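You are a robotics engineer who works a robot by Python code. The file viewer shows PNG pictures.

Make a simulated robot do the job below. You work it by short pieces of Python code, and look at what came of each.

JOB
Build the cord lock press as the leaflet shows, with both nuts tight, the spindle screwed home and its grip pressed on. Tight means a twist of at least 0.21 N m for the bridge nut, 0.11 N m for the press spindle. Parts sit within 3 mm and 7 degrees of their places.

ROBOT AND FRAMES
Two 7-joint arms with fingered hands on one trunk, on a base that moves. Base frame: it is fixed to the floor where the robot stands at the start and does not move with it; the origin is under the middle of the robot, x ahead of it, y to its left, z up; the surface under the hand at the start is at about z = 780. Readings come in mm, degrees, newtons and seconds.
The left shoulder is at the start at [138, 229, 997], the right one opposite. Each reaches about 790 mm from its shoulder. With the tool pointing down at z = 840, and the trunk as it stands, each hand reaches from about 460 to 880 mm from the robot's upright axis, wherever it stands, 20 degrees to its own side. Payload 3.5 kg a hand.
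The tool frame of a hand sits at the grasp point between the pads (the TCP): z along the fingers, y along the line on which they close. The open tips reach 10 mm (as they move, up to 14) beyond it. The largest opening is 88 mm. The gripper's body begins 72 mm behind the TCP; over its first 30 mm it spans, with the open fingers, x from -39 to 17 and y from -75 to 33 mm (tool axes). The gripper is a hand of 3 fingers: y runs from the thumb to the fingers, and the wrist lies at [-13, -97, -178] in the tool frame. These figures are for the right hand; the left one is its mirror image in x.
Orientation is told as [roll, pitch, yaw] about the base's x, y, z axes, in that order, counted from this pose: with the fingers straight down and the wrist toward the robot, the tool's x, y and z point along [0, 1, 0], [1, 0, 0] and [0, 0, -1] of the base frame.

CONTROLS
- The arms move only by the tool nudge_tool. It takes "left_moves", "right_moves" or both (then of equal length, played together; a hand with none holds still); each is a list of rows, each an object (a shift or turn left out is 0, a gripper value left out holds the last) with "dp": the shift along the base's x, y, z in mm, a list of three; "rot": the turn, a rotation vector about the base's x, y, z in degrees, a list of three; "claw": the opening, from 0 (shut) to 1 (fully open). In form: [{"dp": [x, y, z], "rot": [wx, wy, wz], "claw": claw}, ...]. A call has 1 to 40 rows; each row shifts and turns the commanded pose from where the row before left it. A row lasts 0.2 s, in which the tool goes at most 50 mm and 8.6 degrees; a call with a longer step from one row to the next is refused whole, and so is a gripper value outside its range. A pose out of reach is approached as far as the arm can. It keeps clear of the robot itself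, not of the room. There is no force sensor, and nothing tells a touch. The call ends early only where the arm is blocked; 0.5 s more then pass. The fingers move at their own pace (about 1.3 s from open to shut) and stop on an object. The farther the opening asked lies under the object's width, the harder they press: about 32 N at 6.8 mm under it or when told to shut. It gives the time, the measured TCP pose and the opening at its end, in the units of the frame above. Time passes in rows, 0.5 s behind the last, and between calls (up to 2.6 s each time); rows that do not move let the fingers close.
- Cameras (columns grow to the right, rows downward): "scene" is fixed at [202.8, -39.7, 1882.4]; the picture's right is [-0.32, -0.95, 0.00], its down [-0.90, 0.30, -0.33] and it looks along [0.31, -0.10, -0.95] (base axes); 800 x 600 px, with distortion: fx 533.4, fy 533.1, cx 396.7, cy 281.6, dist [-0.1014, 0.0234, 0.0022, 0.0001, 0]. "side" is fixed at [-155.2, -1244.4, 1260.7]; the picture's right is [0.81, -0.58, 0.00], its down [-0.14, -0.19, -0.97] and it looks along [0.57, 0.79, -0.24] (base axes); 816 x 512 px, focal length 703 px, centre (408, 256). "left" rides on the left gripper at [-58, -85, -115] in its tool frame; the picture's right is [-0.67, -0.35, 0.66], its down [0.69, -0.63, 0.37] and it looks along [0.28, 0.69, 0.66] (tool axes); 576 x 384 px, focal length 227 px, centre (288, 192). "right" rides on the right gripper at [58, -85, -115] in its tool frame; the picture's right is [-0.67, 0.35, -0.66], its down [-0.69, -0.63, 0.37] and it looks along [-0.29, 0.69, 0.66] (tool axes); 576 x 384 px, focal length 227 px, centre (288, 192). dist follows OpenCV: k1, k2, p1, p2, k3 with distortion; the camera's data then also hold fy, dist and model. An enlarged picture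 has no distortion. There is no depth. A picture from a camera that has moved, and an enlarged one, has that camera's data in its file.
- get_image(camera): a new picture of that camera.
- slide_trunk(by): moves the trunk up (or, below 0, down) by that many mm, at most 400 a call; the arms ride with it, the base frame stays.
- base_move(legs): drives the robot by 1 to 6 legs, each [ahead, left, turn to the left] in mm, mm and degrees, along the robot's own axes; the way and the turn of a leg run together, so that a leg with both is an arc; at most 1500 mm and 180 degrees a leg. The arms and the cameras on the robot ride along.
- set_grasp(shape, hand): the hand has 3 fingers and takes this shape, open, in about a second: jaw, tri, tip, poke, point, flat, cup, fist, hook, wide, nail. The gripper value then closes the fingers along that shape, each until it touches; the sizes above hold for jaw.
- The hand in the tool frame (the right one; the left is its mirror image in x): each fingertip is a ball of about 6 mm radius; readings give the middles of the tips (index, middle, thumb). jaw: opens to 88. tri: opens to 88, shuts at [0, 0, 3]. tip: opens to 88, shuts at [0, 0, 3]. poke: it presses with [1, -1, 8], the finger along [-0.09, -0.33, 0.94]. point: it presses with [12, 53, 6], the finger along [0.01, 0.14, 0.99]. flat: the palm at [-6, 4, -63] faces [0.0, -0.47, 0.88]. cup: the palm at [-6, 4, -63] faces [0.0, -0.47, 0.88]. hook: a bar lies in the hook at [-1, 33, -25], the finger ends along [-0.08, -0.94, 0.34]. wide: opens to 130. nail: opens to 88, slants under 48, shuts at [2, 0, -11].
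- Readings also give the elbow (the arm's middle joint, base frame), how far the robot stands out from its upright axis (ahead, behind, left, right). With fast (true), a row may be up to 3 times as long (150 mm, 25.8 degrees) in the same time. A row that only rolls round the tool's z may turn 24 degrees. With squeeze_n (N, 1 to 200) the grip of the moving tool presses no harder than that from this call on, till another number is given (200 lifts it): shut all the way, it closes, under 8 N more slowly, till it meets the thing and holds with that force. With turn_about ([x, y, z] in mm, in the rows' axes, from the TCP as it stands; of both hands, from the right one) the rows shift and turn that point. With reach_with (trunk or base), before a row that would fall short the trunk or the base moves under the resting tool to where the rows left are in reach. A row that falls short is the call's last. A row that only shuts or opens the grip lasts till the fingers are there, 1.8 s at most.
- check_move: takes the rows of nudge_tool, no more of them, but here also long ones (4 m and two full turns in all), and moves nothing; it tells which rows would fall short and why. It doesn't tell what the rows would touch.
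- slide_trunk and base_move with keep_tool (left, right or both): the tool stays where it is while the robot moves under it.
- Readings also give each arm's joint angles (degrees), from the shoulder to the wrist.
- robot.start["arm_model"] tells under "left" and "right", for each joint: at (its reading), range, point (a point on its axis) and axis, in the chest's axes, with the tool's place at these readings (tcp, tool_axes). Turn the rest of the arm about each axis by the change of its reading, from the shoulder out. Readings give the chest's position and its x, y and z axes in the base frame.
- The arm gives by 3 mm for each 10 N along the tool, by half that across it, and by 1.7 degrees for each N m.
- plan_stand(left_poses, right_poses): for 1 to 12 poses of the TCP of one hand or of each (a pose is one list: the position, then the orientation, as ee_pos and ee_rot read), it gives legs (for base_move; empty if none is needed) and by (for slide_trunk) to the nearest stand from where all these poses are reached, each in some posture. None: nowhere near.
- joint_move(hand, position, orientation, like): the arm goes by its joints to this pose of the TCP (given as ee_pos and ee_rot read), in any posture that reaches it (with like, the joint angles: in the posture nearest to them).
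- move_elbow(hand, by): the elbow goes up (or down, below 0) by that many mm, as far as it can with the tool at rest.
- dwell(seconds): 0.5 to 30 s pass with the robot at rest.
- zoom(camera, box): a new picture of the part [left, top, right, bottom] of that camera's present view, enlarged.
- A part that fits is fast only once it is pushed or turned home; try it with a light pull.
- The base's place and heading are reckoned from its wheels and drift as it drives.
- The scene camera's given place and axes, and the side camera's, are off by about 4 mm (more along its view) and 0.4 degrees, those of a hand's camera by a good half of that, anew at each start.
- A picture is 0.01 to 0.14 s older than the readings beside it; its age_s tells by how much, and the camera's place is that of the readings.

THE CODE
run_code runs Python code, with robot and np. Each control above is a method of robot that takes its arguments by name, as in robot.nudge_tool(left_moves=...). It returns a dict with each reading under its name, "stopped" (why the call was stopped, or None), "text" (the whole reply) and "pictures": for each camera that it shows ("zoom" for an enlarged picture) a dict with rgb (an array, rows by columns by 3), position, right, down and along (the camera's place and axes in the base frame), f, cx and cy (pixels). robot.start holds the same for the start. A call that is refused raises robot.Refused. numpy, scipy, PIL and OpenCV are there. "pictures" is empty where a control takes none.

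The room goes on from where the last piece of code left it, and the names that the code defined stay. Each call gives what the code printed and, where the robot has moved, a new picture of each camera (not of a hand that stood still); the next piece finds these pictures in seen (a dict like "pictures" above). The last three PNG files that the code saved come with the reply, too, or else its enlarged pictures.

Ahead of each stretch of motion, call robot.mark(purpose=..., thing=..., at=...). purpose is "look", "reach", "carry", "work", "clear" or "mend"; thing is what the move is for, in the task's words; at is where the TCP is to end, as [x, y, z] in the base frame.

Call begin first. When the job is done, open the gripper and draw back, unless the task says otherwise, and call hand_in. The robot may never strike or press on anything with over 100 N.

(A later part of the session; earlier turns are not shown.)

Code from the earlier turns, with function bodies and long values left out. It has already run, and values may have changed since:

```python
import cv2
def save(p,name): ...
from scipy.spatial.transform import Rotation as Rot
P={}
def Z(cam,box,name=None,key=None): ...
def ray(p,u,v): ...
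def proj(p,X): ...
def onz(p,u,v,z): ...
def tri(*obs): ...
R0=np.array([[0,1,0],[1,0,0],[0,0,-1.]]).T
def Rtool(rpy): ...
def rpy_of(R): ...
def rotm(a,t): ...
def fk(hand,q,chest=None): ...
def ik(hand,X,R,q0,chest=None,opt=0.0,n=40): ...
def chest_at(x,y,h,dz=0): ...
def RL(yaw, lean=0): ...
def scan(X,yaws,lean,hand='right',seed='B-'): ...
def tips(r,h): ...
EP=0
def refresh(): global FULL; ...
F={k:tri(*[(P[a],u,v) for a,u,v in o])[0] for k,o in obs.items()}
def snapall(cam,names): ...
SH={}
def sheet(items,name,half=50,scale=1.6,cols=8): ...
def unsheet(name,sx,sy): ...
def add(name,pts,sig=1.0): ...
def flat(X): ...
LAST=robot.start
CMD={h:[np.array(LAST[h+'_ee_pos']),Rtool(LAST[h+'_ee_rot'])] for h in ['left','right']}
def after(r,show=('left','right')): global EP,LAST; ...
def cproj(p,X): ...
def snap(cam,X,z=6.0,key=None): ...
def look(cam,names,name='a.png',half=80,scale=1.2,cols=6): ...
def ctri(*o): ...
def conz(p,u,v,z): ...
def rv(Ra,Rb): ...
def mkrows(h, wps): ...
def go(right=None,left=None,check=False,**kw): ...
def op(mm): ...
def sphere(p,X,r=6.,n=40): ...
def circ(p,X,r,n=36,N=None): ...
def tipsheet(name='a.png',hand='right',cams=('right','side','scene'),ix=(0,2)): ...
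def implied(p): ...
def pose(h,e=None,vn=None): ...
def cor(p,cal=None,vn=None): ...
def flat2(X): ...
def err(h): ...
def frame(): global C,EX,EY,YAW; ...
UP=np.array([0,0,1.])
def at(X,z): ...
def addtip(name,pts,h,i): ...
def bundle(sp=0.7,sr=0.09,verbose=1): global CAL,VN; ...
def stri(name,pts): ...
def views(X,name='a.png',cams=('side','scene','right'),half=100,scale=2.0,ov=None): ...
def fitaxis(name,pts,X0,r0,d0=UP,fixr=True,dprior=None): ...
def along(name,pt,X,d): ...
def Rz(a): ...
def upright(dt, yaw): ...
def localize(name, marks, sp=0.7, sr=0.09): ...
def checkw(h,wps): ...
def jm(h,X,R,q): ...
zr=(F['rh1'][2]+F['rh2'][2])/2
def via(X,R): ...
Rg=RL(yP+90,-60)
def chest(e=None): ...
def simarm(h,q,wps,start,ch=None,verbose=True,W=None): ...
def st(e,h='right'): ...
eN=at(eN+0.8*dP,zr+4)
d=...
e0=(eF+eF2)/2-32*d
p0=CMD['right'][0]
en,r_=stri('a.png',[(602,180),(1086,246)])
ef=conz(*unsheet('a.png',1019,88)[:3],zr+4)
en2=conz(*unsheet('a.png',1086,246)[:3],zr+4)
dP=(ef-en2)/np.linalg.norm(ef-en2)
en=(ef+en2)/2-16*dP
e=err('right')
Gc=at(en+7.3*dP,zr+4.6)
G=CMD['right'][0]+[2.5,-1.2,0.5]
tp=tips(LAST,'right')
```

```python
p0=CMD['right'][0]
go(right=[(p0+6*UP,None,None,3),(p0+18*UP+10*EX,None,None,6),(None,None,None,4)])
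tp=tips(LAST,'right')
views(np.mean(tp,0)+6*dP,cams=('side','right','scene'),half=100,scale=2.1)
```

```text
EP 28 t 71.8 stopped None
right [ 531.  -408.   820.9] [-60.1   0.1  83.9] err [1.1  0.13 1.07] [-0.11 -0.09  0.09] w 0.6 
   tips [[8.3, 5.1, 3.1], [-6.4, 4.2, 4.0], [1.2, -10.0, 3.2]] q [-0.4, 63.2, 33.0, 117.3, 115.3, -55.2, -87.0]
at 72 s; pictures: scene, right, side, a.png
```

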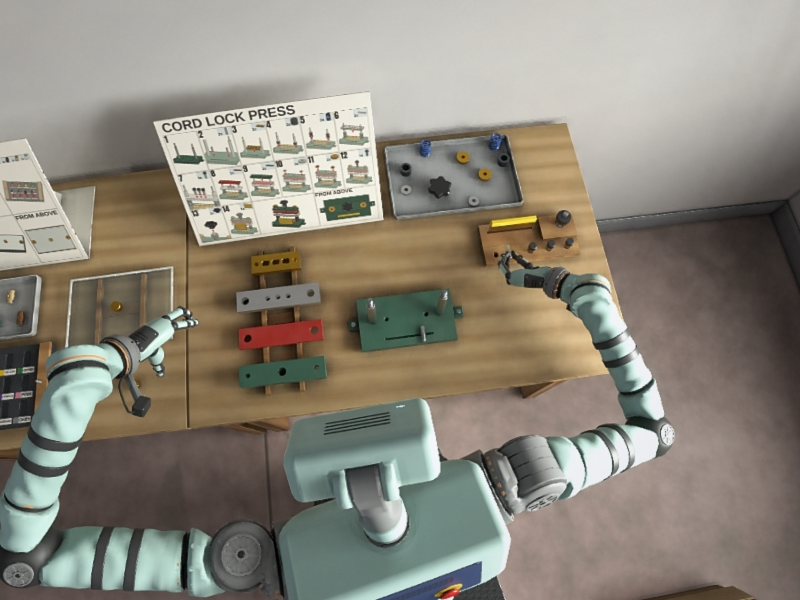

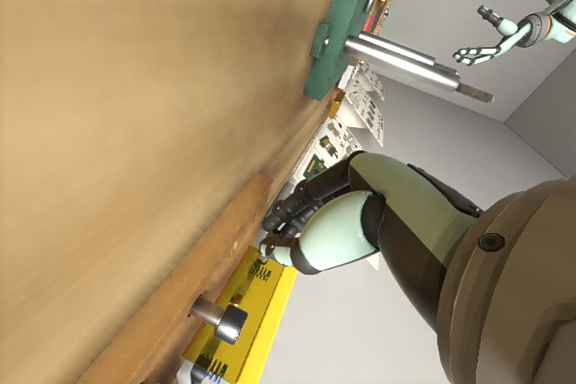

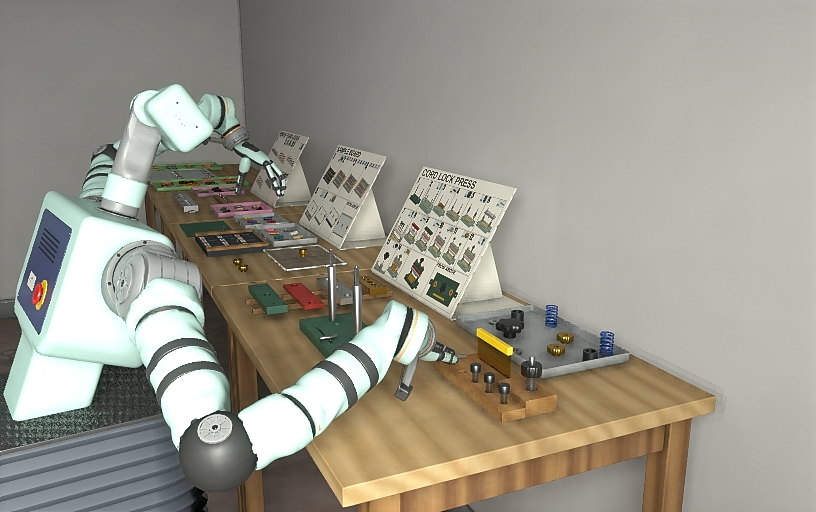

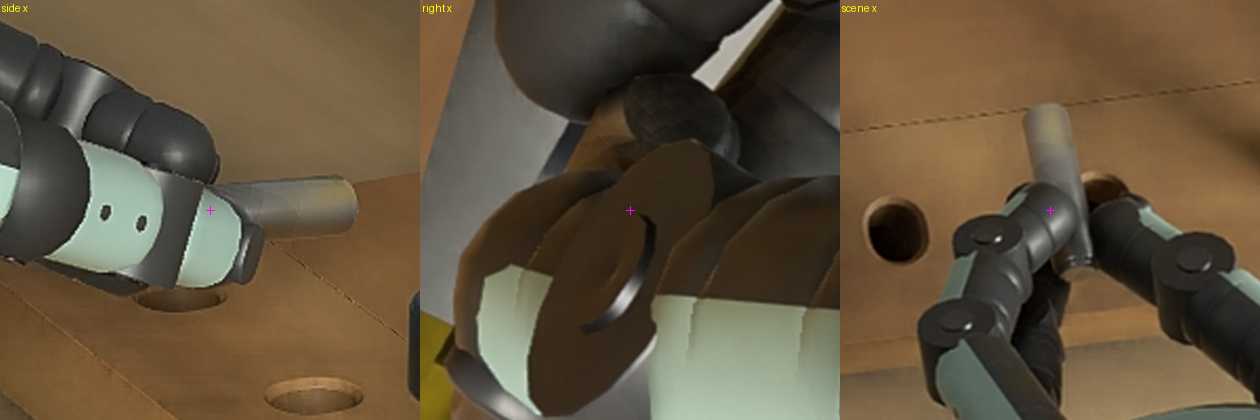

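```python
X,d=fitaxis('a.png',[(235,182),(340,176),(268,240),(345,234),(1025,120),(1034,178),(1069,115),(1091,255)],np.mean(tp,0)+10*dP,3.97,d0=dP)
n1=along('a.png',(675,113),X,d);n2=along('a.png',(1077,270),X,d);f1=along('a.png',(351,204),X,d);f2=along('a.png',(1046,110),X,d);print(n1,n2,f1,f2)
Xp,R=pose('right');n=(n2+f1+f2-64*d)/3
for t in tp: print('along',((t-n)@d).round(1),'radial',np.linalg.norm(t-n-((t-n)@d)*d).round(1))
bt=R.T@(n+32*d-Xp);dt=-R.T@d;print(bt,dt,np.degrees(np.arctan2(dt[0],-dt[2])))
```

```text
axis [ 543.386 -411.621  818.192] [ 0.96  -0.269 -0.075] tilt 94.3 r 3.82 res [ 0.05 -0.04  0.06 -0.06 -0.03 -0.05 -0.06 -0.02]
[ 528.786 -407.532  819.33 ] [ 527.452 -407.158  819.434] [ 557.565 -415.593  817.087] [ 557.592 -415.6    817.085]
along 2.3 radial 8.7
along 9.5 radial 7.9
along 7.9 radial 9.4
[-10.352  -4.757  25.701] [ 0.425  0.165 -0.89 ] 25.53198671522602
at 72 s; pictures: none, as the robot has not moved
```

```python
robot.mark(purpose='mend',thing='fallen dowel pin',at=[490,-108,815])
dtp=np.array([0.32,0.13,-0.94]);dtp/=np.linalg.norm(dtp);btp=(bt+26*dt)-26*dtp
Rq=upright(dtp,0);print(rpy_of(Rq));H=at(F['holeL'],807.5)-Rq@btp;print(H)
p0=CMD['right'][0];Rm=cv2.Rodrigues(np.radians(rv(Rg,Rq)*0.55))[0]@Rg
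path=[(p0+[0,0,25],None,None,25),(np.array([535,-345,950.]),Rm,None,40,8.4),(np.array([520,-235,985.]),cv2.Rodrigues(np.radians(rv(Rg,Rq)*0.85))[0]@Rg,None,40,8.4),(at(H-22*EY+8*EX,975),Rq,None,45,8.4),(at(H-14*EY,925),None,None,35),(at(H-3*EY,858),None,None,35),(H+4*UP,None,None,14),(H,None,None,4),(None,None,None,4)]
simarm('right',LAST['right_joint angles'],path,st(EP))
if go(right=path,check=True):
    go(right=path)
    views(F['holeL']+12*UP,cams=('side','right','left','scene'),half=100,scale=2.1,ov=lambda p:[circ(p,F['holeL'],5.3,20)])
```

```text
[18.8   -7.459  0.   ]
[ 488.614 -115.83   835.741]
[ 530. -408.  845.] [ -1.  66.  36. 118. 117. -56. -84.] e0 m26 [  97. -522.  859.] 859
[ 535. -345.  950.] [-11.  96.  52. 121. 106. -54.  11.] e0 m23 [ 144. -537. 1011.] 867
[ 520. -235.  985.] [-10. 115.  58. 124. 107. -62.  67.] e0 m20 [ 193. -503. 1092.] 1019
[ 492. -139.  975.] [ -8. 130.  59. 129. 105. -61. 103.] e0 m15 [ 225. -455. 1148.] 1101
[ 486. -130.  925.] [-13. 132.  56. 135.  91. -56. 114.] e0 m9 [ 239. -447. 1148.] 1148
[ 488. -119.  858.] [-24. 139.  53. 138.  68. -53. 131.] e0 m6 [ 275. -426. 1142.] 1142
[ 489. -116.  840.] [-28. 141.  53. 138.  62. -54. 136.] e0 m6 [ 286. -420. 1137.] 1137
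[ 489. -116.  836.] [-29. 141.  53. 138.  61. -54. 137.] e0 m6 [ 289. -419. 1136.] 1136
[ 489. -116.  836.] [-29. 141.  53. 138.  61. -54. 137.] e0 m6 [ 289. -419. 1136.] 1136
23 rows: every row is in reach
EP 29 t 77.5 stopped None
right [ 488.6 -115.9  836.2] [18.8 -7.6  0. ] err [-0.01 -0.07  0.46] [ 0.   -0.14  0.  ] w 0.0 
   tips [[8.5, 4.6, 4.3], [-7.7, 1.2, 2.3], [1.2, -8.4, 2.8]] q [-30.5, 140.3, 55.3, 138.4, 60.8, -55.0, 136.7]
at 78 s; pictures: scene, right, side, a.png
```

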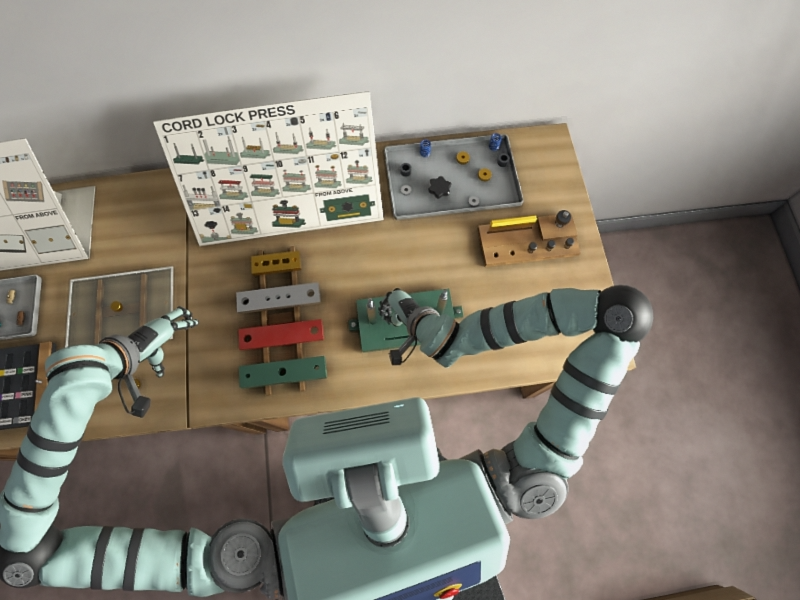

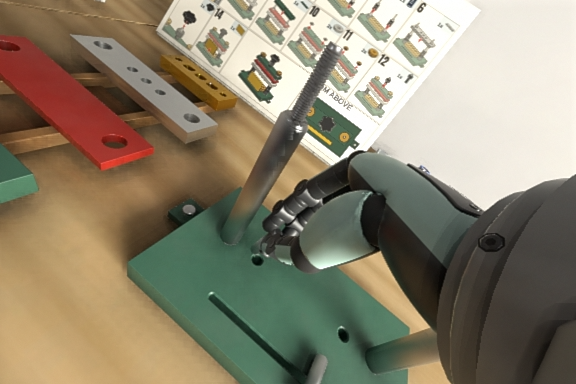

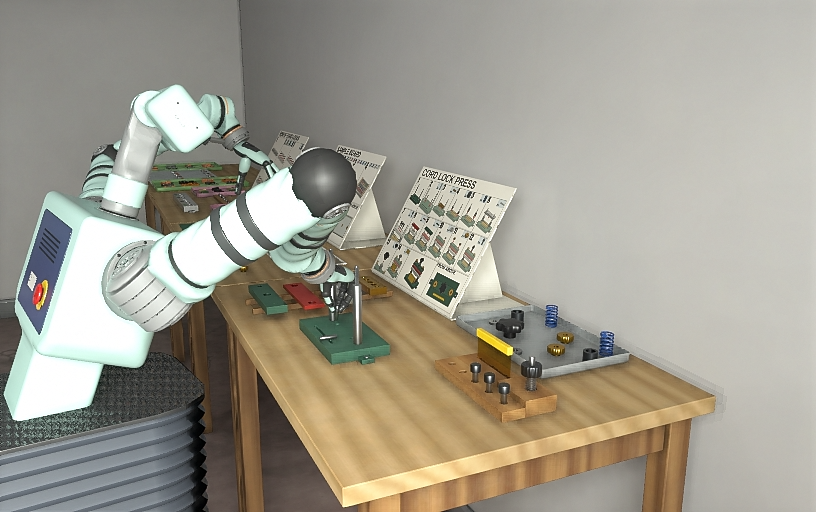

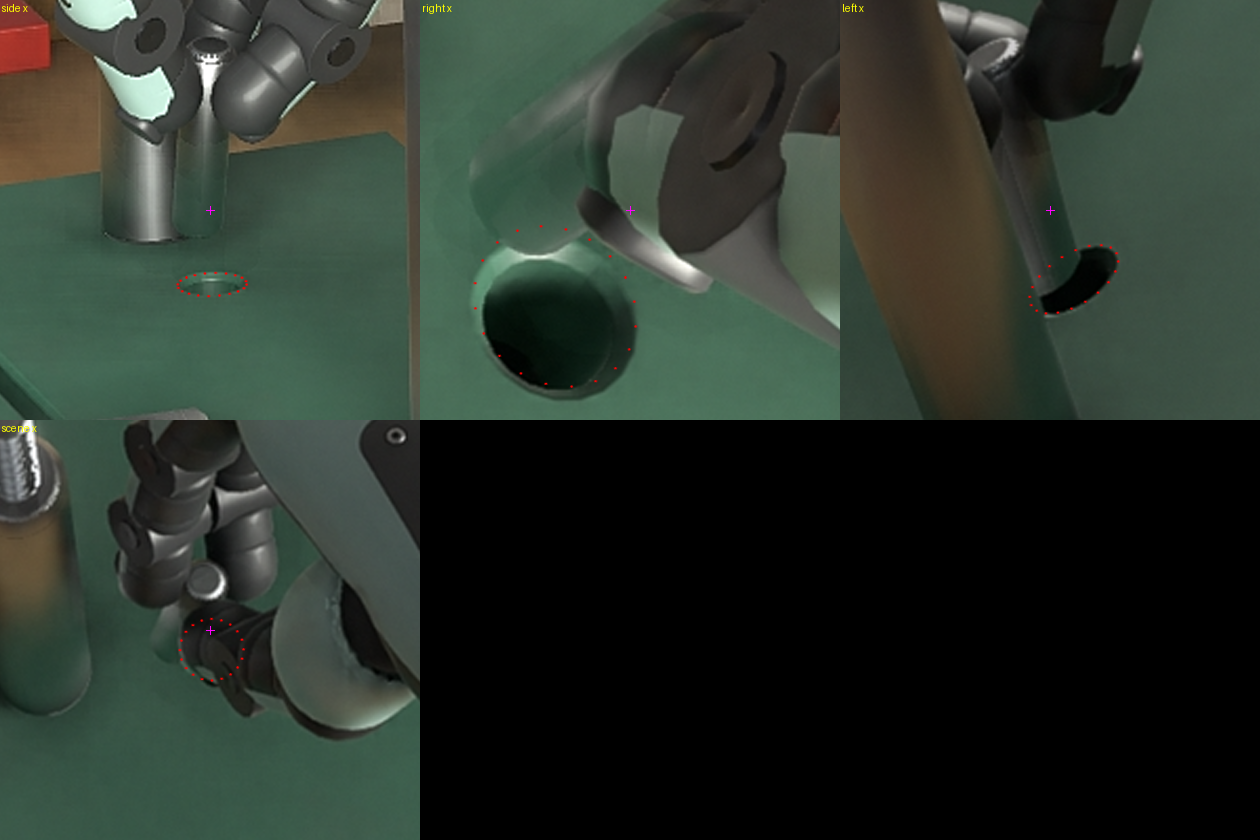

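```python
localize('a.png',[(554,316,'holeL')]);localize('a.png',[(1075,282,'holeL')])
top,r_=stri('a.png',[(211,46),(206,581),(997,54)]);print(top,r_)
X,d=fitaxis('a.png',[(228,145),(224,225),(177,165),(500,118),(620,35),(580,236),(1047,125),(1079,250),(155,622)],at(F['holeL'],815),3.97)
bot=along('a.png',(200,230),X,d);print(bot,bot-F['holeL'],top-32*d,(top-bot)/np.linalg.norm(top-bot),np.linalg.norm(top-bot))
Xp,R=pose('right');print(R.T@(bot-Xp),R.T@d,btp,dtp)
```

```text
loc ('right', 29) [ 0.51  0.26  0.31  0.   -0.01 -0.  ] [ 0.  -0.2]
loc ('left', 29) [ 0.07 -0.14  0.18 -0.03 -0.    0.01] [-0.1 -0.1]
[ 489.093 -114.449  838.851] [0.15, 0.39, 0.52]
axis [ 489.03  -111.933  815.   ] [-0.041  0.205  0.978] tilt 12.1 r 3.35 res [ 1.24 -1.36  0.25  3.84 -1.38 -2.64  0.28 -0.78 -0.08]
[ 489.275 -113.15   809.191] [0.831 1.19  8.533] [ 490.413 -121.006  807.558] [-0.006 -0.044  0.999] 29.689360849985352
[-6.382 -3.455 26.458] [ 0.508  0.089 -0.857] [-7.607 -3.835 26.967] [ 0.32   0.13  -0.939]
at 78 s; pictures: none, as the robot has not moved
```

```python
b0,r_=stri('a.png',[(530,192),(200,230),(1053,268)]);print(b0,r_)
X,d=fitaxis('a.png',[(228,145),(224,225),(177,165),(500,118),(620,35),(580,236),(1047,125),(1079,250),(155,622)],b0+(top-b0)*.3,3.97,d0=top-b0)
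bot=along('a.png',(200,230),X,d);print(bot,bot-F['holeL'],top-32*d,np.linalg.norm(top-bot))
Xp,R=pose('right');print(R.T@(bot-Xp),R.T@d,btp,dtp)
```

```text
[ 489.413 -109.157  808.119] [0.55, 0.41, 0.46]
axis [ 489.569 -110.09   817.454] [-0.017 -0.196  0.98 ] tilt 11.4 r 4.0 res [-0.27 -0.   -0.15  0.17 -0.14  0.27 -0.12  0.07  0.21]
[ 489.748 -108.069  807.36 ] [1.305 6.272 6.702] [ 489.651 -108.167  807.478] 32.13757515185069
[-2.177 -3.228 29.873] [ 0.128  0.112 -0.985] [-7.607 -3.835 26.967] [ 0.32   0.13  -0.939]
at 78 s; pictures: none, as the robot has not moved
```

```python
bt=R.T@(bot-Xp);dt=R.T@d;pinch=bt+26*dt
dtp=np.array([0.10,0.10,-0.99]);dtp/=np.linalg.norm(dtp);btp=pinch-26*dtp
e=err('right');print(e)
Rq=upright(dtp,0);Hh=at(F['holeL'],0)-Rq@btp-0.7*e
robot.mark(purpose='work',thing='dowel pin',at=[float(a) for a in Hh+788*UP])
go(right=[(Hh+805*UP,Rq,None,5,4.5),(Hh+803*UP,None,None,2),(Hh+797*UP,None,None,2),(Hh+787*UP,None,None,2.5),(None,None,None,4)])
views(F['holeL']+12*UP,cams=('side','left','scene'),half=100,scale=2.1,ov=lambda p:[circ(p,F['holeL'],5.3,20),circ(p,F['holeL']+20*UP,3.2,16)])
```

```text
[0.498 0.194 0.772]
EP 30 t 80.3 stopped None
right [ 488.5 -116.3  816.7] [ 5.8 -5.8  0.1] err [ 0.51 -0.25  0.11] [ 0.03 -0.06  0.1 ] w 0.0 
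   tips [[7.3, 2.9, 2.8], [-8.1, 0.1, 2.2], [-0.3, -4.8, 2.4]] q [-42.1, 146.4, 68.6, 135.3, 74.9, -74.4, 132.0]
at 80 s; pictures: scene, right, side, a.png
```

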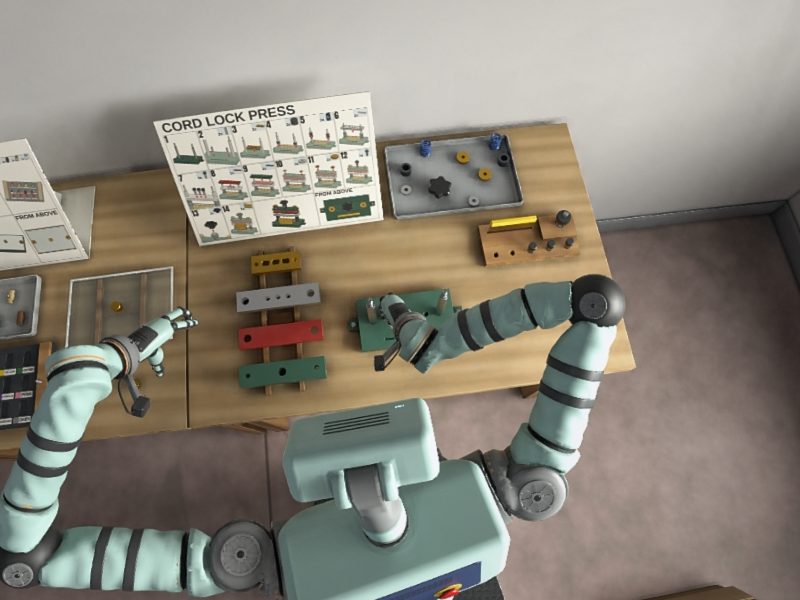

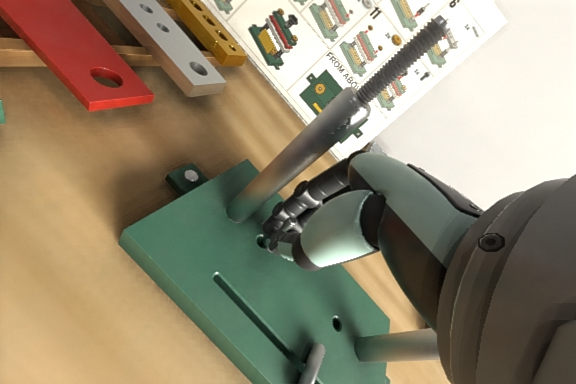

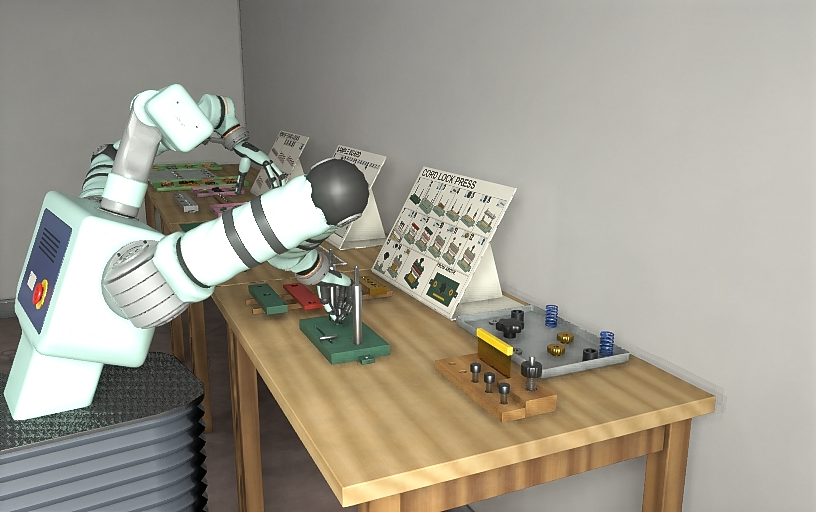

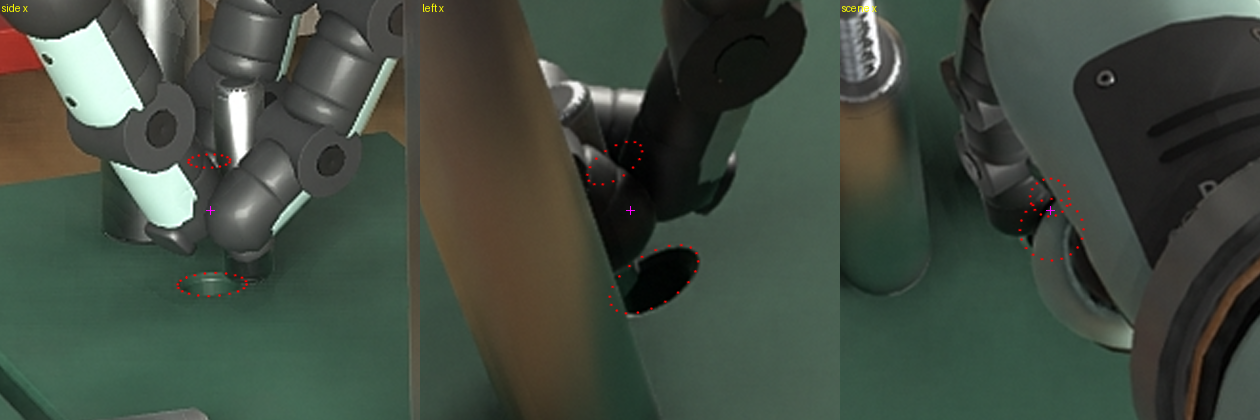

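```python
top,r_=stri('a.png',[(237,87),(566,95)]);print(top,r_,top-F['holeL'])
b0=conz(*unsheet('a.png',249,272)[:3],F['holeL'][2]);print(b0,b0-F['holeL'])
Xp,R=pose('right');print(R.T@(top-Xp),R.T@(b0-Xp));tp=tips(LAST,'right');print(tp-F['holeL'])
views(F['holeL']+16*UP+3*EX,cams=('side','left','right'),half=70,scale=3,ov=lambda p:[circ(p,top,3.2,16)])
```

```text
[ 491.925 -116.523  832.027] [0.55, 0.55] [ 3.481 -2.182 31.369]
[ 495.854 -113.006  800.658] [7.411 1.334 0.   ]
[  1.278   4.956 -14.849] [ 1.576  5.701 16.95 ]
[[ 3.135  5.592 14.298]
 [ 0.473 -9.795 13.06 ]
 [-4.475 -2.023 13.151]]
at 80 s; pictures: a.png
```

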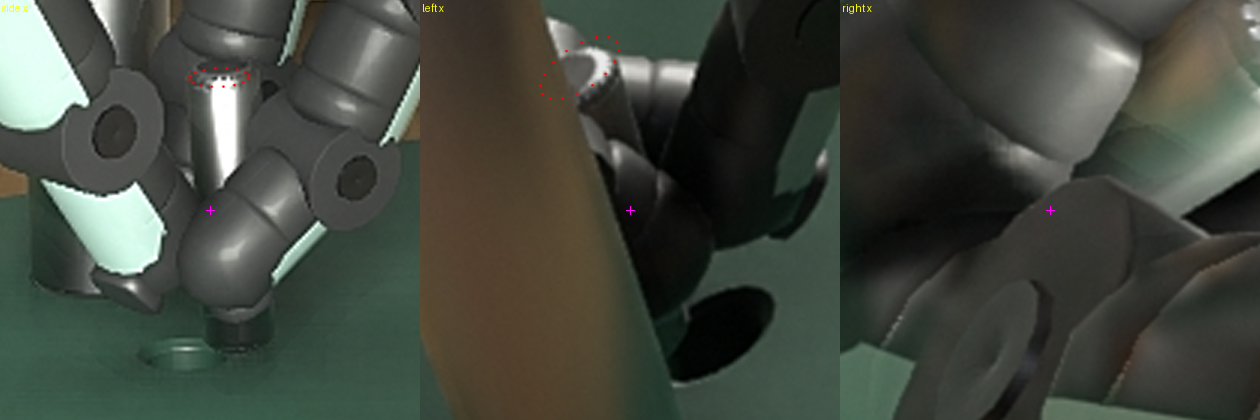

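```python
X,d=fitaxis('a.png',[(190,95),(197,180),(205,330),(249,90),(273,335),(1185,215),(1255,178),(622,72),(641,148)],(top+b0)/2,3.97,d0=top-b0)
t1=along('a.png',(220,70),X,d);t2=along('a.png',(588,73),X,d);b1=along('a.png',(239,343),X,d);print(t1-F['holeL'],t2-F['holeL'],b1-F['holeL'])
fr=conz(*unsheet('a.png',239,353)[:3],F['holeL'][2]);v=ray(cor(P['v_side']),400,250)[1];v=at(v,0)/np.linalg.norm(v[:2]);print(fr+3.2*v-F['holeL'])
save(snap('right',F['holeL'],3),'b.png')
```

```text
axis [ 493.591 -115.157  816.261] [-0.083 -0.03   0.996] tilt 5.1 r 3.48 res [-0.36 -0.34  0.17 -0.27  0.12 -0.13 -0.17  0.11  0.38]
[ 3.805 -1.31  31.787] [ 3.865 -1.288 31.063] [ 6.436 -0.342  0.065]
[ 6.367 -0.153  0.   ]
at 80 s; pictures: b.png
```

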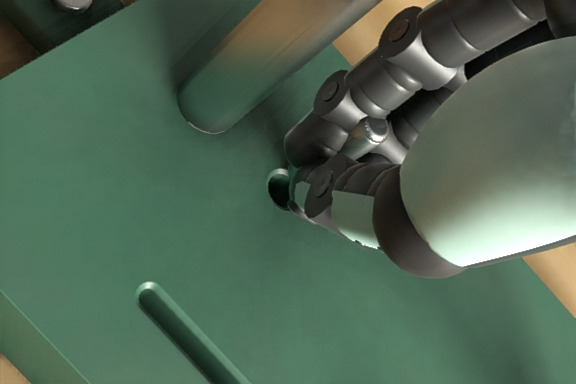

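```python
robot.mark(purpose='mend',thing='dowel pin',at=[483,-115,811])
bot=F['holeL']+[6.4,-0.25,0];bt=R.T@(bot-Xp);dt=R.T@d
e=err('right');Rq=upright(dt,9);print(rpy_of(Rq),e)
Hh=at(F['holeL'],0)-Rq@bt-e;z0=F['holeL'][2];p0=CMD['right'][0]
path=[(p0+2*UP,None,None,2),(Hh+(z0+2)*UP,Rq,None,2.5,3.5),(None,None,None,4)]
if go(right=path,check=True):
    go(right=path)
    views(F['holeL']+14*UP,cams=('side','left','right'),half=70,scale=3,ov=lambda p:[circ(p,F['holeL']+2*UP,3.6,16),circ(p,F['holeL']+34*UP,3.2,16)])
```

```text
[ 4.065 -1.056  9.   ] [ 0.515 -0.248  0.114]
5 rows: every row is in reach
EP 31 t 81.6 stopped None
right [ 483.  -116.7  820. ] [ 4.1 -1.   9.3] err [-0.18 -0.64  0.9 ] [0.03 0.06 0.3 ] w 0.0 
   tips [[7.3, 2.9, 2.8], [-8.1, 0.1, 2.2], [-0.3, -4.8, 2.4]] q [-41.3, 143.9, 69.0, 132.6, 80.5, -65.4, 112.8]
at 82 s; pictures: scene, right, side, a.png
```

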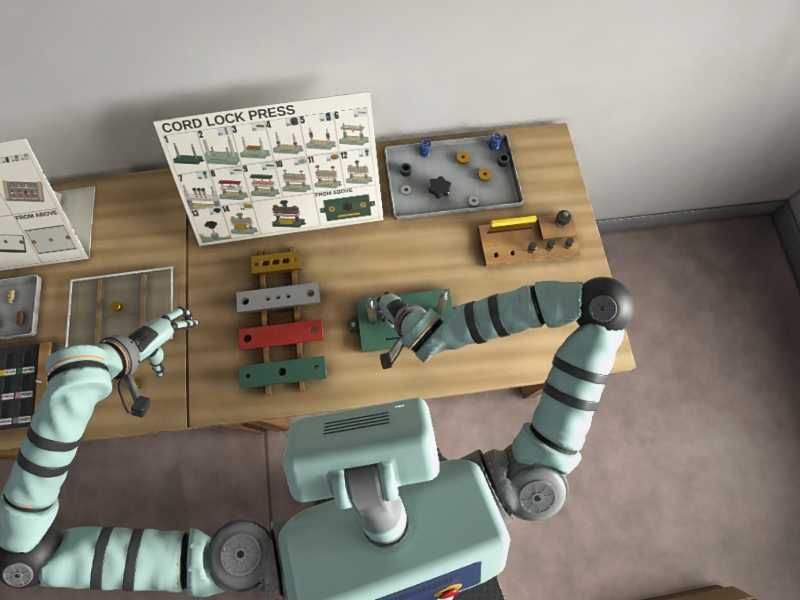

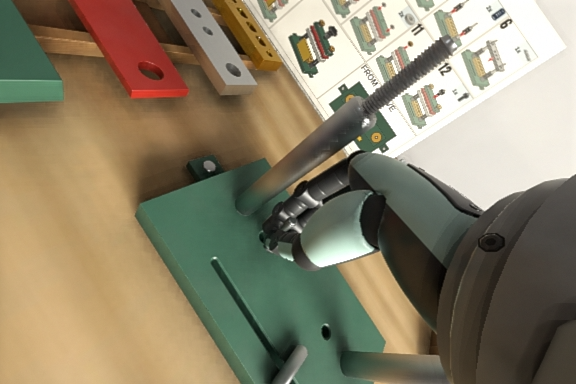

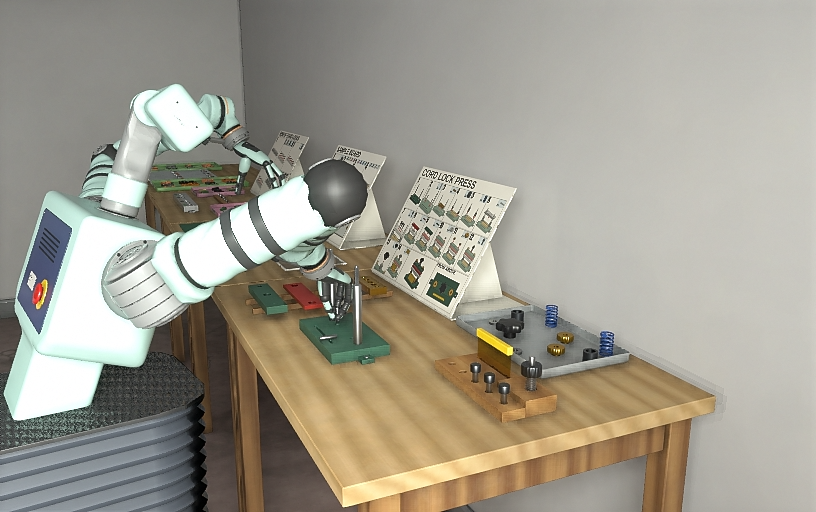

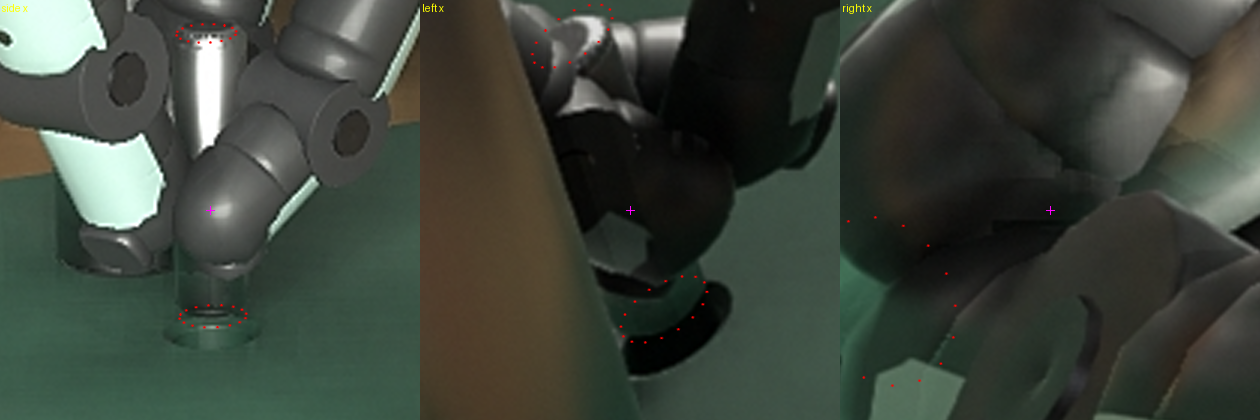

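```python
p0=CMD['right'][0]
go(right=[(p0-9.2*UP,None,None,1.9),(None,None,None,4)])
views(F['holeL']+14*UP,cams=('side','left'),half=70,scale=3,ov=lambda p:[circ(p,F['holeL']+26*UP,3.2,16)])
```

```text
EP 32 t 82.9 stopped None
right [ 482.7 -116.5  810. ] [ 4.1 -1.1  9.2] err [-0.48 -0.44  0.1 ] [ 0.04 -0.04  0.2 ] w 0.0 
   tips [[7.3, 2.9, 2.8], [-8.1, 0.1, 2.2], [-0.3, -4.8, 2.4]] q [-42.4, 144.5, 68.2, 132.8, 77.9, -64.9, 114.4]
at 83 s; pictures: scene, right, side, a.png
```

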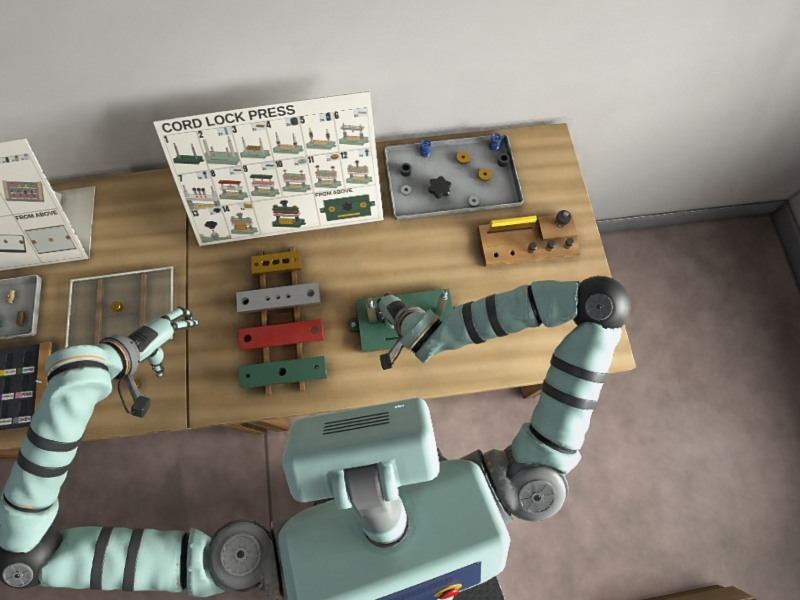

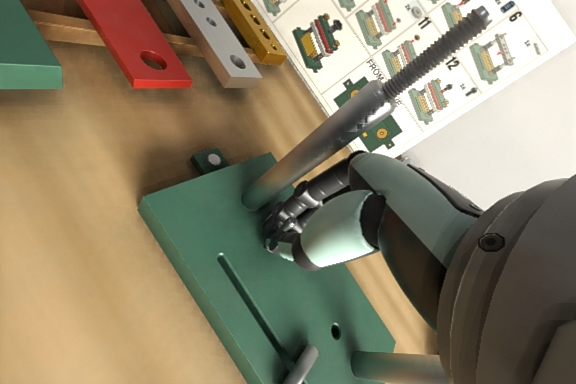

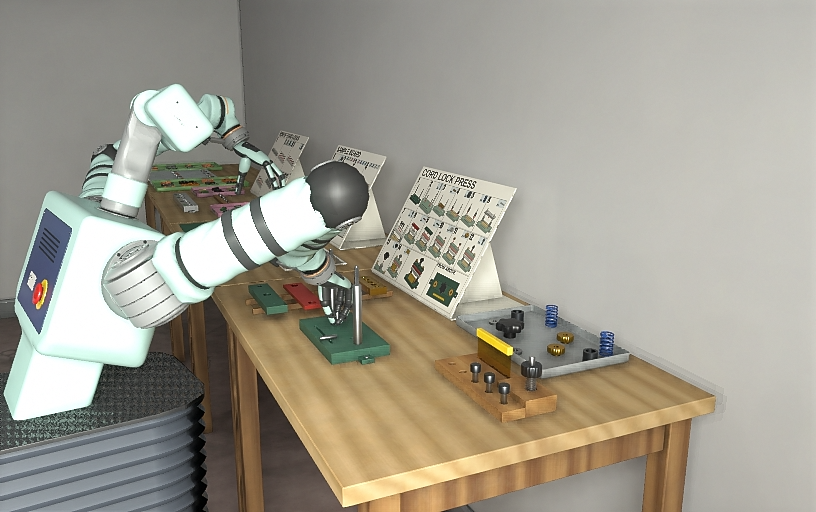

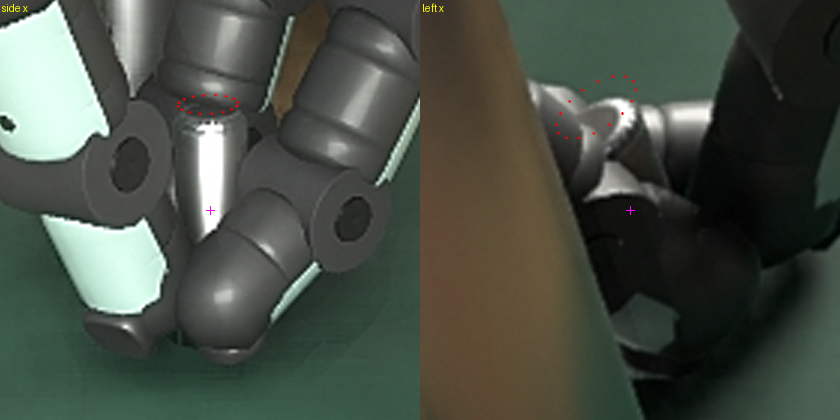

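```python
go(right=[(None,None,op(40),4),(None,None,None,4)])
views(F['holeL']+14*UP,cams=('side','left','right'),half=100,scale=2.1,ov=lambda p:[circ(p,F['holeL']+20*UP,3.2,16)])
```

```text
EP 33 t 84.2 stopped None
right [ 482.7 -116.5  810.2] [ 4.1 -1.1  9.2] err [-0.48 -0.44  0.3 ] [ 0.04 -0.04  0.2 ] w 40.2 
   tips [[6.9, 25.4, 4.3], [-6.6, 25.7, 2.4], [0.3, -27.1, 2.8]] q [-42.4, 144.5, 68.2, 132.8, 78.0, -64.9, 114.4]
at 84 s; pictures: scene, right, side, a.png
```

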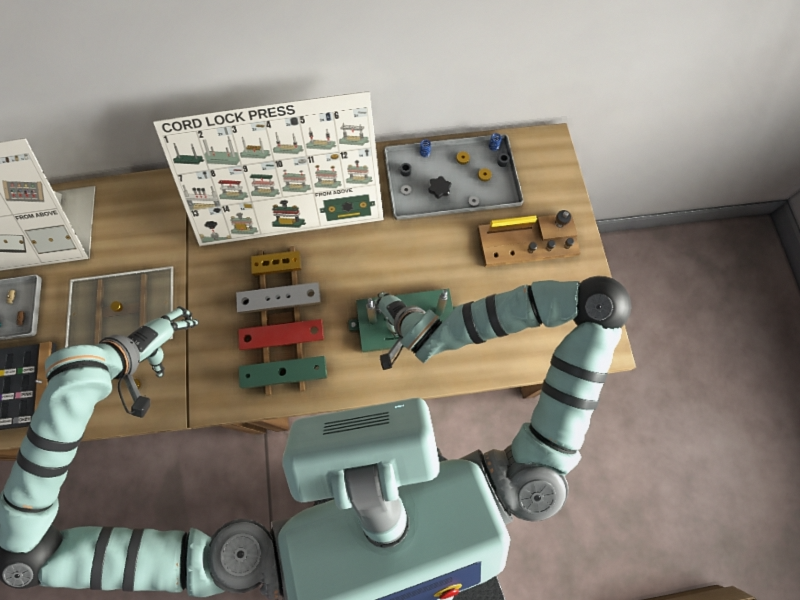

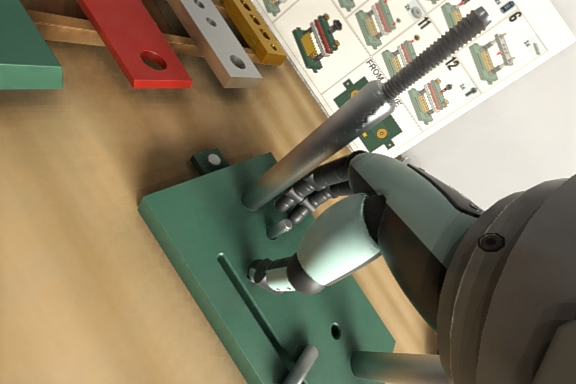

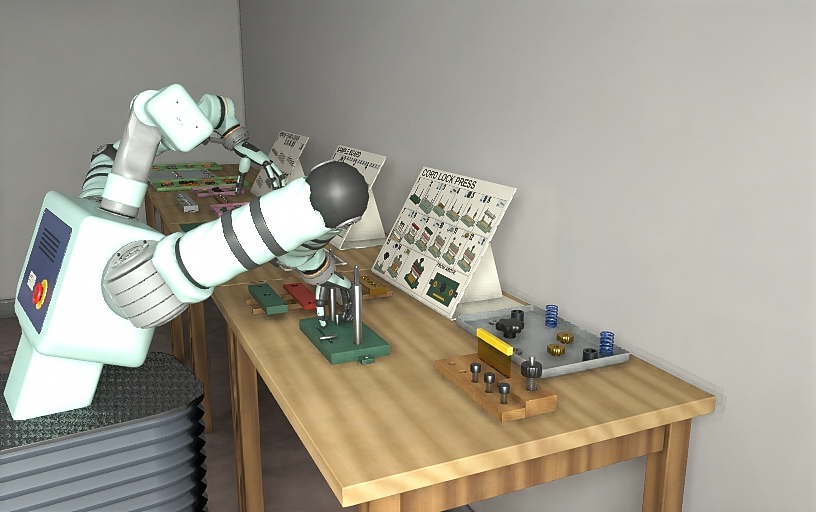

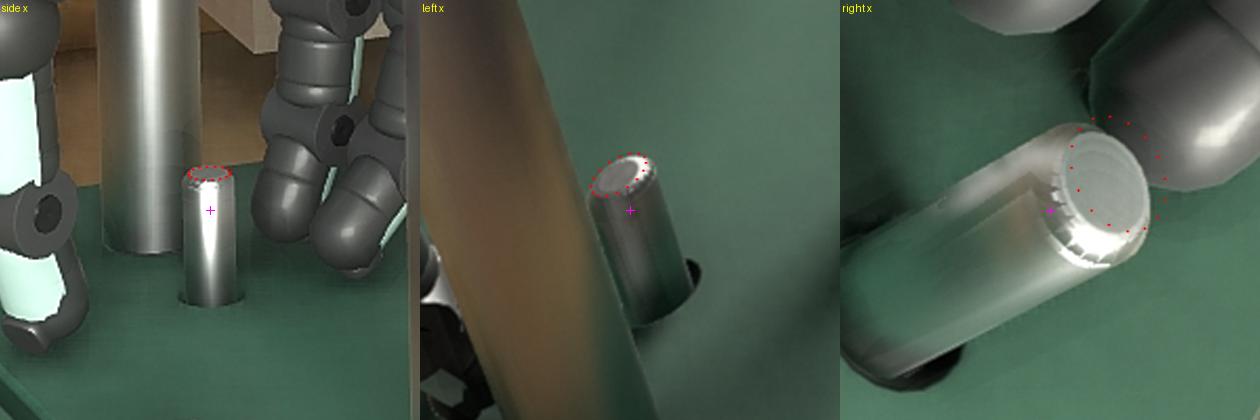

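```python
X2=np.array([435.7,-174.5,804.6])
views(X2,cams=('side','scene','right'),half=130,scale=1.6)
Rl=RL(-101,60)
for TCP in [np.array([412,-170,803.])]:
    LW=[(np.array([440,40,900.]),RL(-70,20)),(TCP+[-30,5,25],Rl),(TCP,Rl),(TCP+[0,0,40],Rl),(np.array([425,-170,850.]),RL(-40,0)),(np.array([472,-197,835.]),RL(-20,-15)),(np.array([472,-197,815.]),RL(-20,-10))]
    simarm('left',LAST['left_joint angles'],LW,st(EP,'left'))
    print(fk('left',simarm('left',LAST['left_joint angles'],LW[:3],st(EP,'left'),verbose=False)[-1][0],chest())[2].round())
```

```text
[440.  40. 900.] [110.  63. -58. 139. 100. -86.  55.] e0 m5 [ 393.  399. 1041.] 1041
[ 382. -165.  828.] [ 111.   17.  -85.  130.   46. -100.   55.] e0 m14 [441. 171. 971.] 971
[ 412. -170.  803.] [110.  19. -89. 125.  38. -90.  51.] e0 m19 [443. 185. 962.] 962
[ 412. -170.  843.] [114.  21. -83. 127.  46. -91.  50.] e0 m17 [444. 187. 991.] 976
[ 425. -170.  850.] [ 111.   17.  -64.  107.   91. -108.  105.] e0 m37 [442. 172. 979.] 977
[ 472. -197.  835.] [ 106.   15.  -63.   99.   81. -102.  119.] e0 m38 [440. 170. 949.] 949
[ 472. -197.  815.] [ 107.   13.  -66.   97.   81. -104.  119.] e0 m36 [437. 159. 948.] 948
[[119. 175. 965.]
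 [146. 235. 981.]
 [236. 228. 978.]
 [443. 185. 962.]
 [407.  99. 940.]
 [281. -46. 905.]
 [312. -85. 883.]]
at 84 s; pictures: a.png
```

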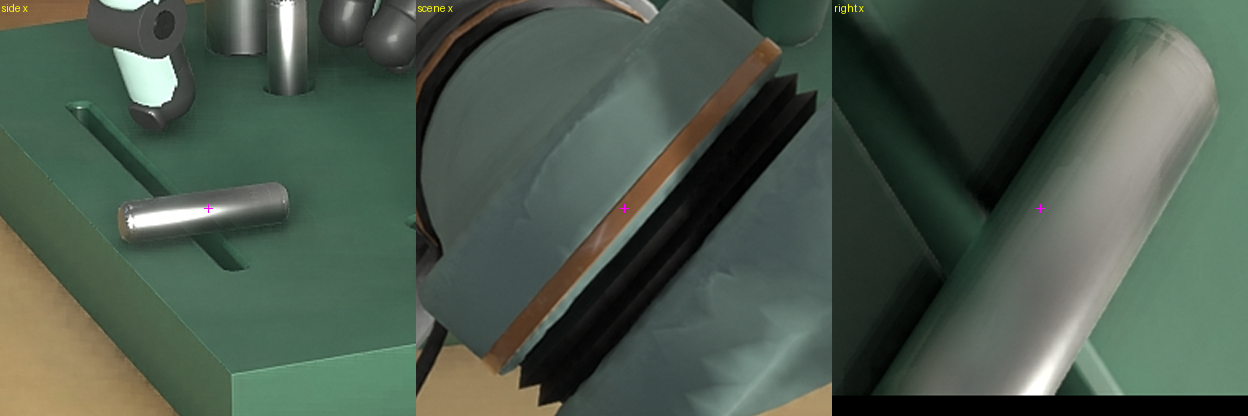

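```python
it=SH['a.png'][0];sheet([it[0],(P['Sp2'],cproj(P['Sp2'],X2),'s x'),it[2]],'a.png',half=130,scale=1.6,cols=3)
z0=F['holeL'][2]
pts=[(135,201),(275,182),(135,243),(280,222),(880,385),(1105,45),(1080,360),(1215,120)]
X,d=fitaxis('a.png',pts,X2,3.97,d0=EX,dprior=100)
n2=along('a.png',(123,223),X,d);print(n2)
a=conz('Sp2',410.5,347.5,z0+4);b=conz('Sp2',401,259,z0+4);print(a,b,np.linalg.norm(a-b))
print('front edge',(F['cFL']-C)@EX,(F['cFR']-C)@EX,'near end',(n2-C)@EX,(a-C)@EX,(b-C)@EX-32,np.degrees(np.arctan2(d[1],d[0])))
```

```text
axis [ 435.245 -176.78   804.728] [ 0.98  -0.197  0.   ] tilt 90.0 r 3.96 res [ 0.09 -0.28 -0.19  0.02  0.63 -0.46 -0.09  0.27]
[ 418.024 -173.314  804.725]
[ 418.474 -172.68   804.658] [ 449.105 -180.122  804.658] 31.522188209716898
front edge -60.04339534976706 -59.42877501846627 near end -57.54430361827037 -57.22742767921888 -57.73226242459046 -11.378665363506602
at 84 s; pictures: a.png
```

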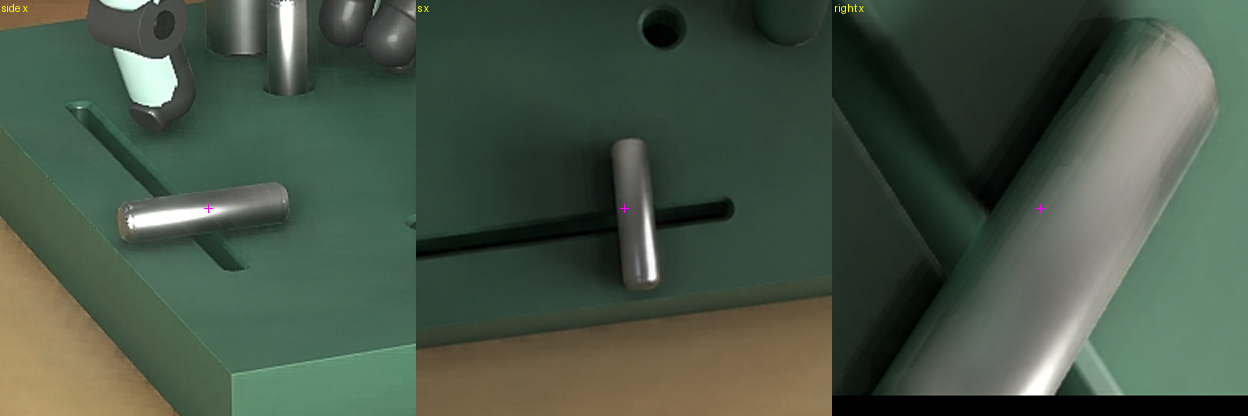

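```python
robot.mark(purpose='mend',thing='fallen dowel pin',at=[420,-174,815])
dP=EX.copy();n2=at((n2+a)/2,z0+4);f2=n2+32*dP
Rpush=Rz(YAW)@Rot.from_euler('y',12,degrees=True).as_matrix()@R0
vt=np.array([0.15,25.5,3.3]);p0=CMD['right'][0]
def vpos(s,h): return at(f2+s*dP,z0+h)-Rpush@vt
path=[(p0+28*UP-2*EY,None,None,14),(vpos(22,34)+15*EY,Rpush,None,20,7),(vpos(11,12),None,None,12),(vpos(9,8.3),None,None,3),(None,None,None,3)]
simarm('right',LAST['right_joint angles'],path+[(vpos(-12,8.3),None)],st(EP));checkw('right',path+[(vpos(-12,8.3),None)])
go(right=path)
tp=tips(LAST,'right');print([( ((t-f2)@EX).round(1),((t-f2)@EY).round(1),(t[2]-z0).round(1)) for t in tp])
views(f2+4*dP,cams=('side','right'),half=130,scale=2.2,ov=lambda p:[sphere(p,t,5.5) for t in tp[:2]]+[cproj(p,np.linspace(n2,f2,9))])
```

```text
[ 483. -118.  838.] [-38. 142.  70. 132.  85. -66. 110.] e0 m5 [ 306. -413. 1121.] 1121
[ 450. -164.  843.] [-30. 141.  66. 131. 112. -81. 119.] e0 m6 [ 290. -416. 1137.] 1123
[ 437. -177.  821.] [-32. 139.  64. 136. 106. -79. 122.] e0 m8 [ 287. -427. 1128.] 1128
[ 435. -176.  817.] [-33. 139.  63. 136. 105. -79. 122.] e0 m8 [ 288. -427. 1127.] 1127
[ 435. -176.  817.] [-33. 139.  63. 136. 105. -79. 122.] e0 m8 [ 288. -427. 1127.] 1127
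[ 414. -172.  817.] [-31. 139.  64. 140. 106. -80. 127.] e0 m4 [ 285. -426. 1131.] 1131
every row is in reach
EP 34 t 86.9 stopped None
right [ 433.5 -176.5  818.6] [  0.   11.9 -11.2] err [-1.14 -0.08  1.11] [-0.02 -0.1   0.08] w 40.2 
   tips [[6.9, 25.4, 4.3], [-6.6, 25.7, 2.4], [0.3, -27.1, 2.8]] q [-33.2, 138.4, 63.7, 136.5, 104.8, -79.3, 122.3]
[(np.float64(7.6), np.float64(6.5), np.float64(8.5)), (np.float64(8.3), np.float64(-7.0), np.float64(10.3)), (np.float64(-43.5), np.float64(-0.2), np.float64(20.8))]
at 87 s; pictures: scene, right, side, a.png
```

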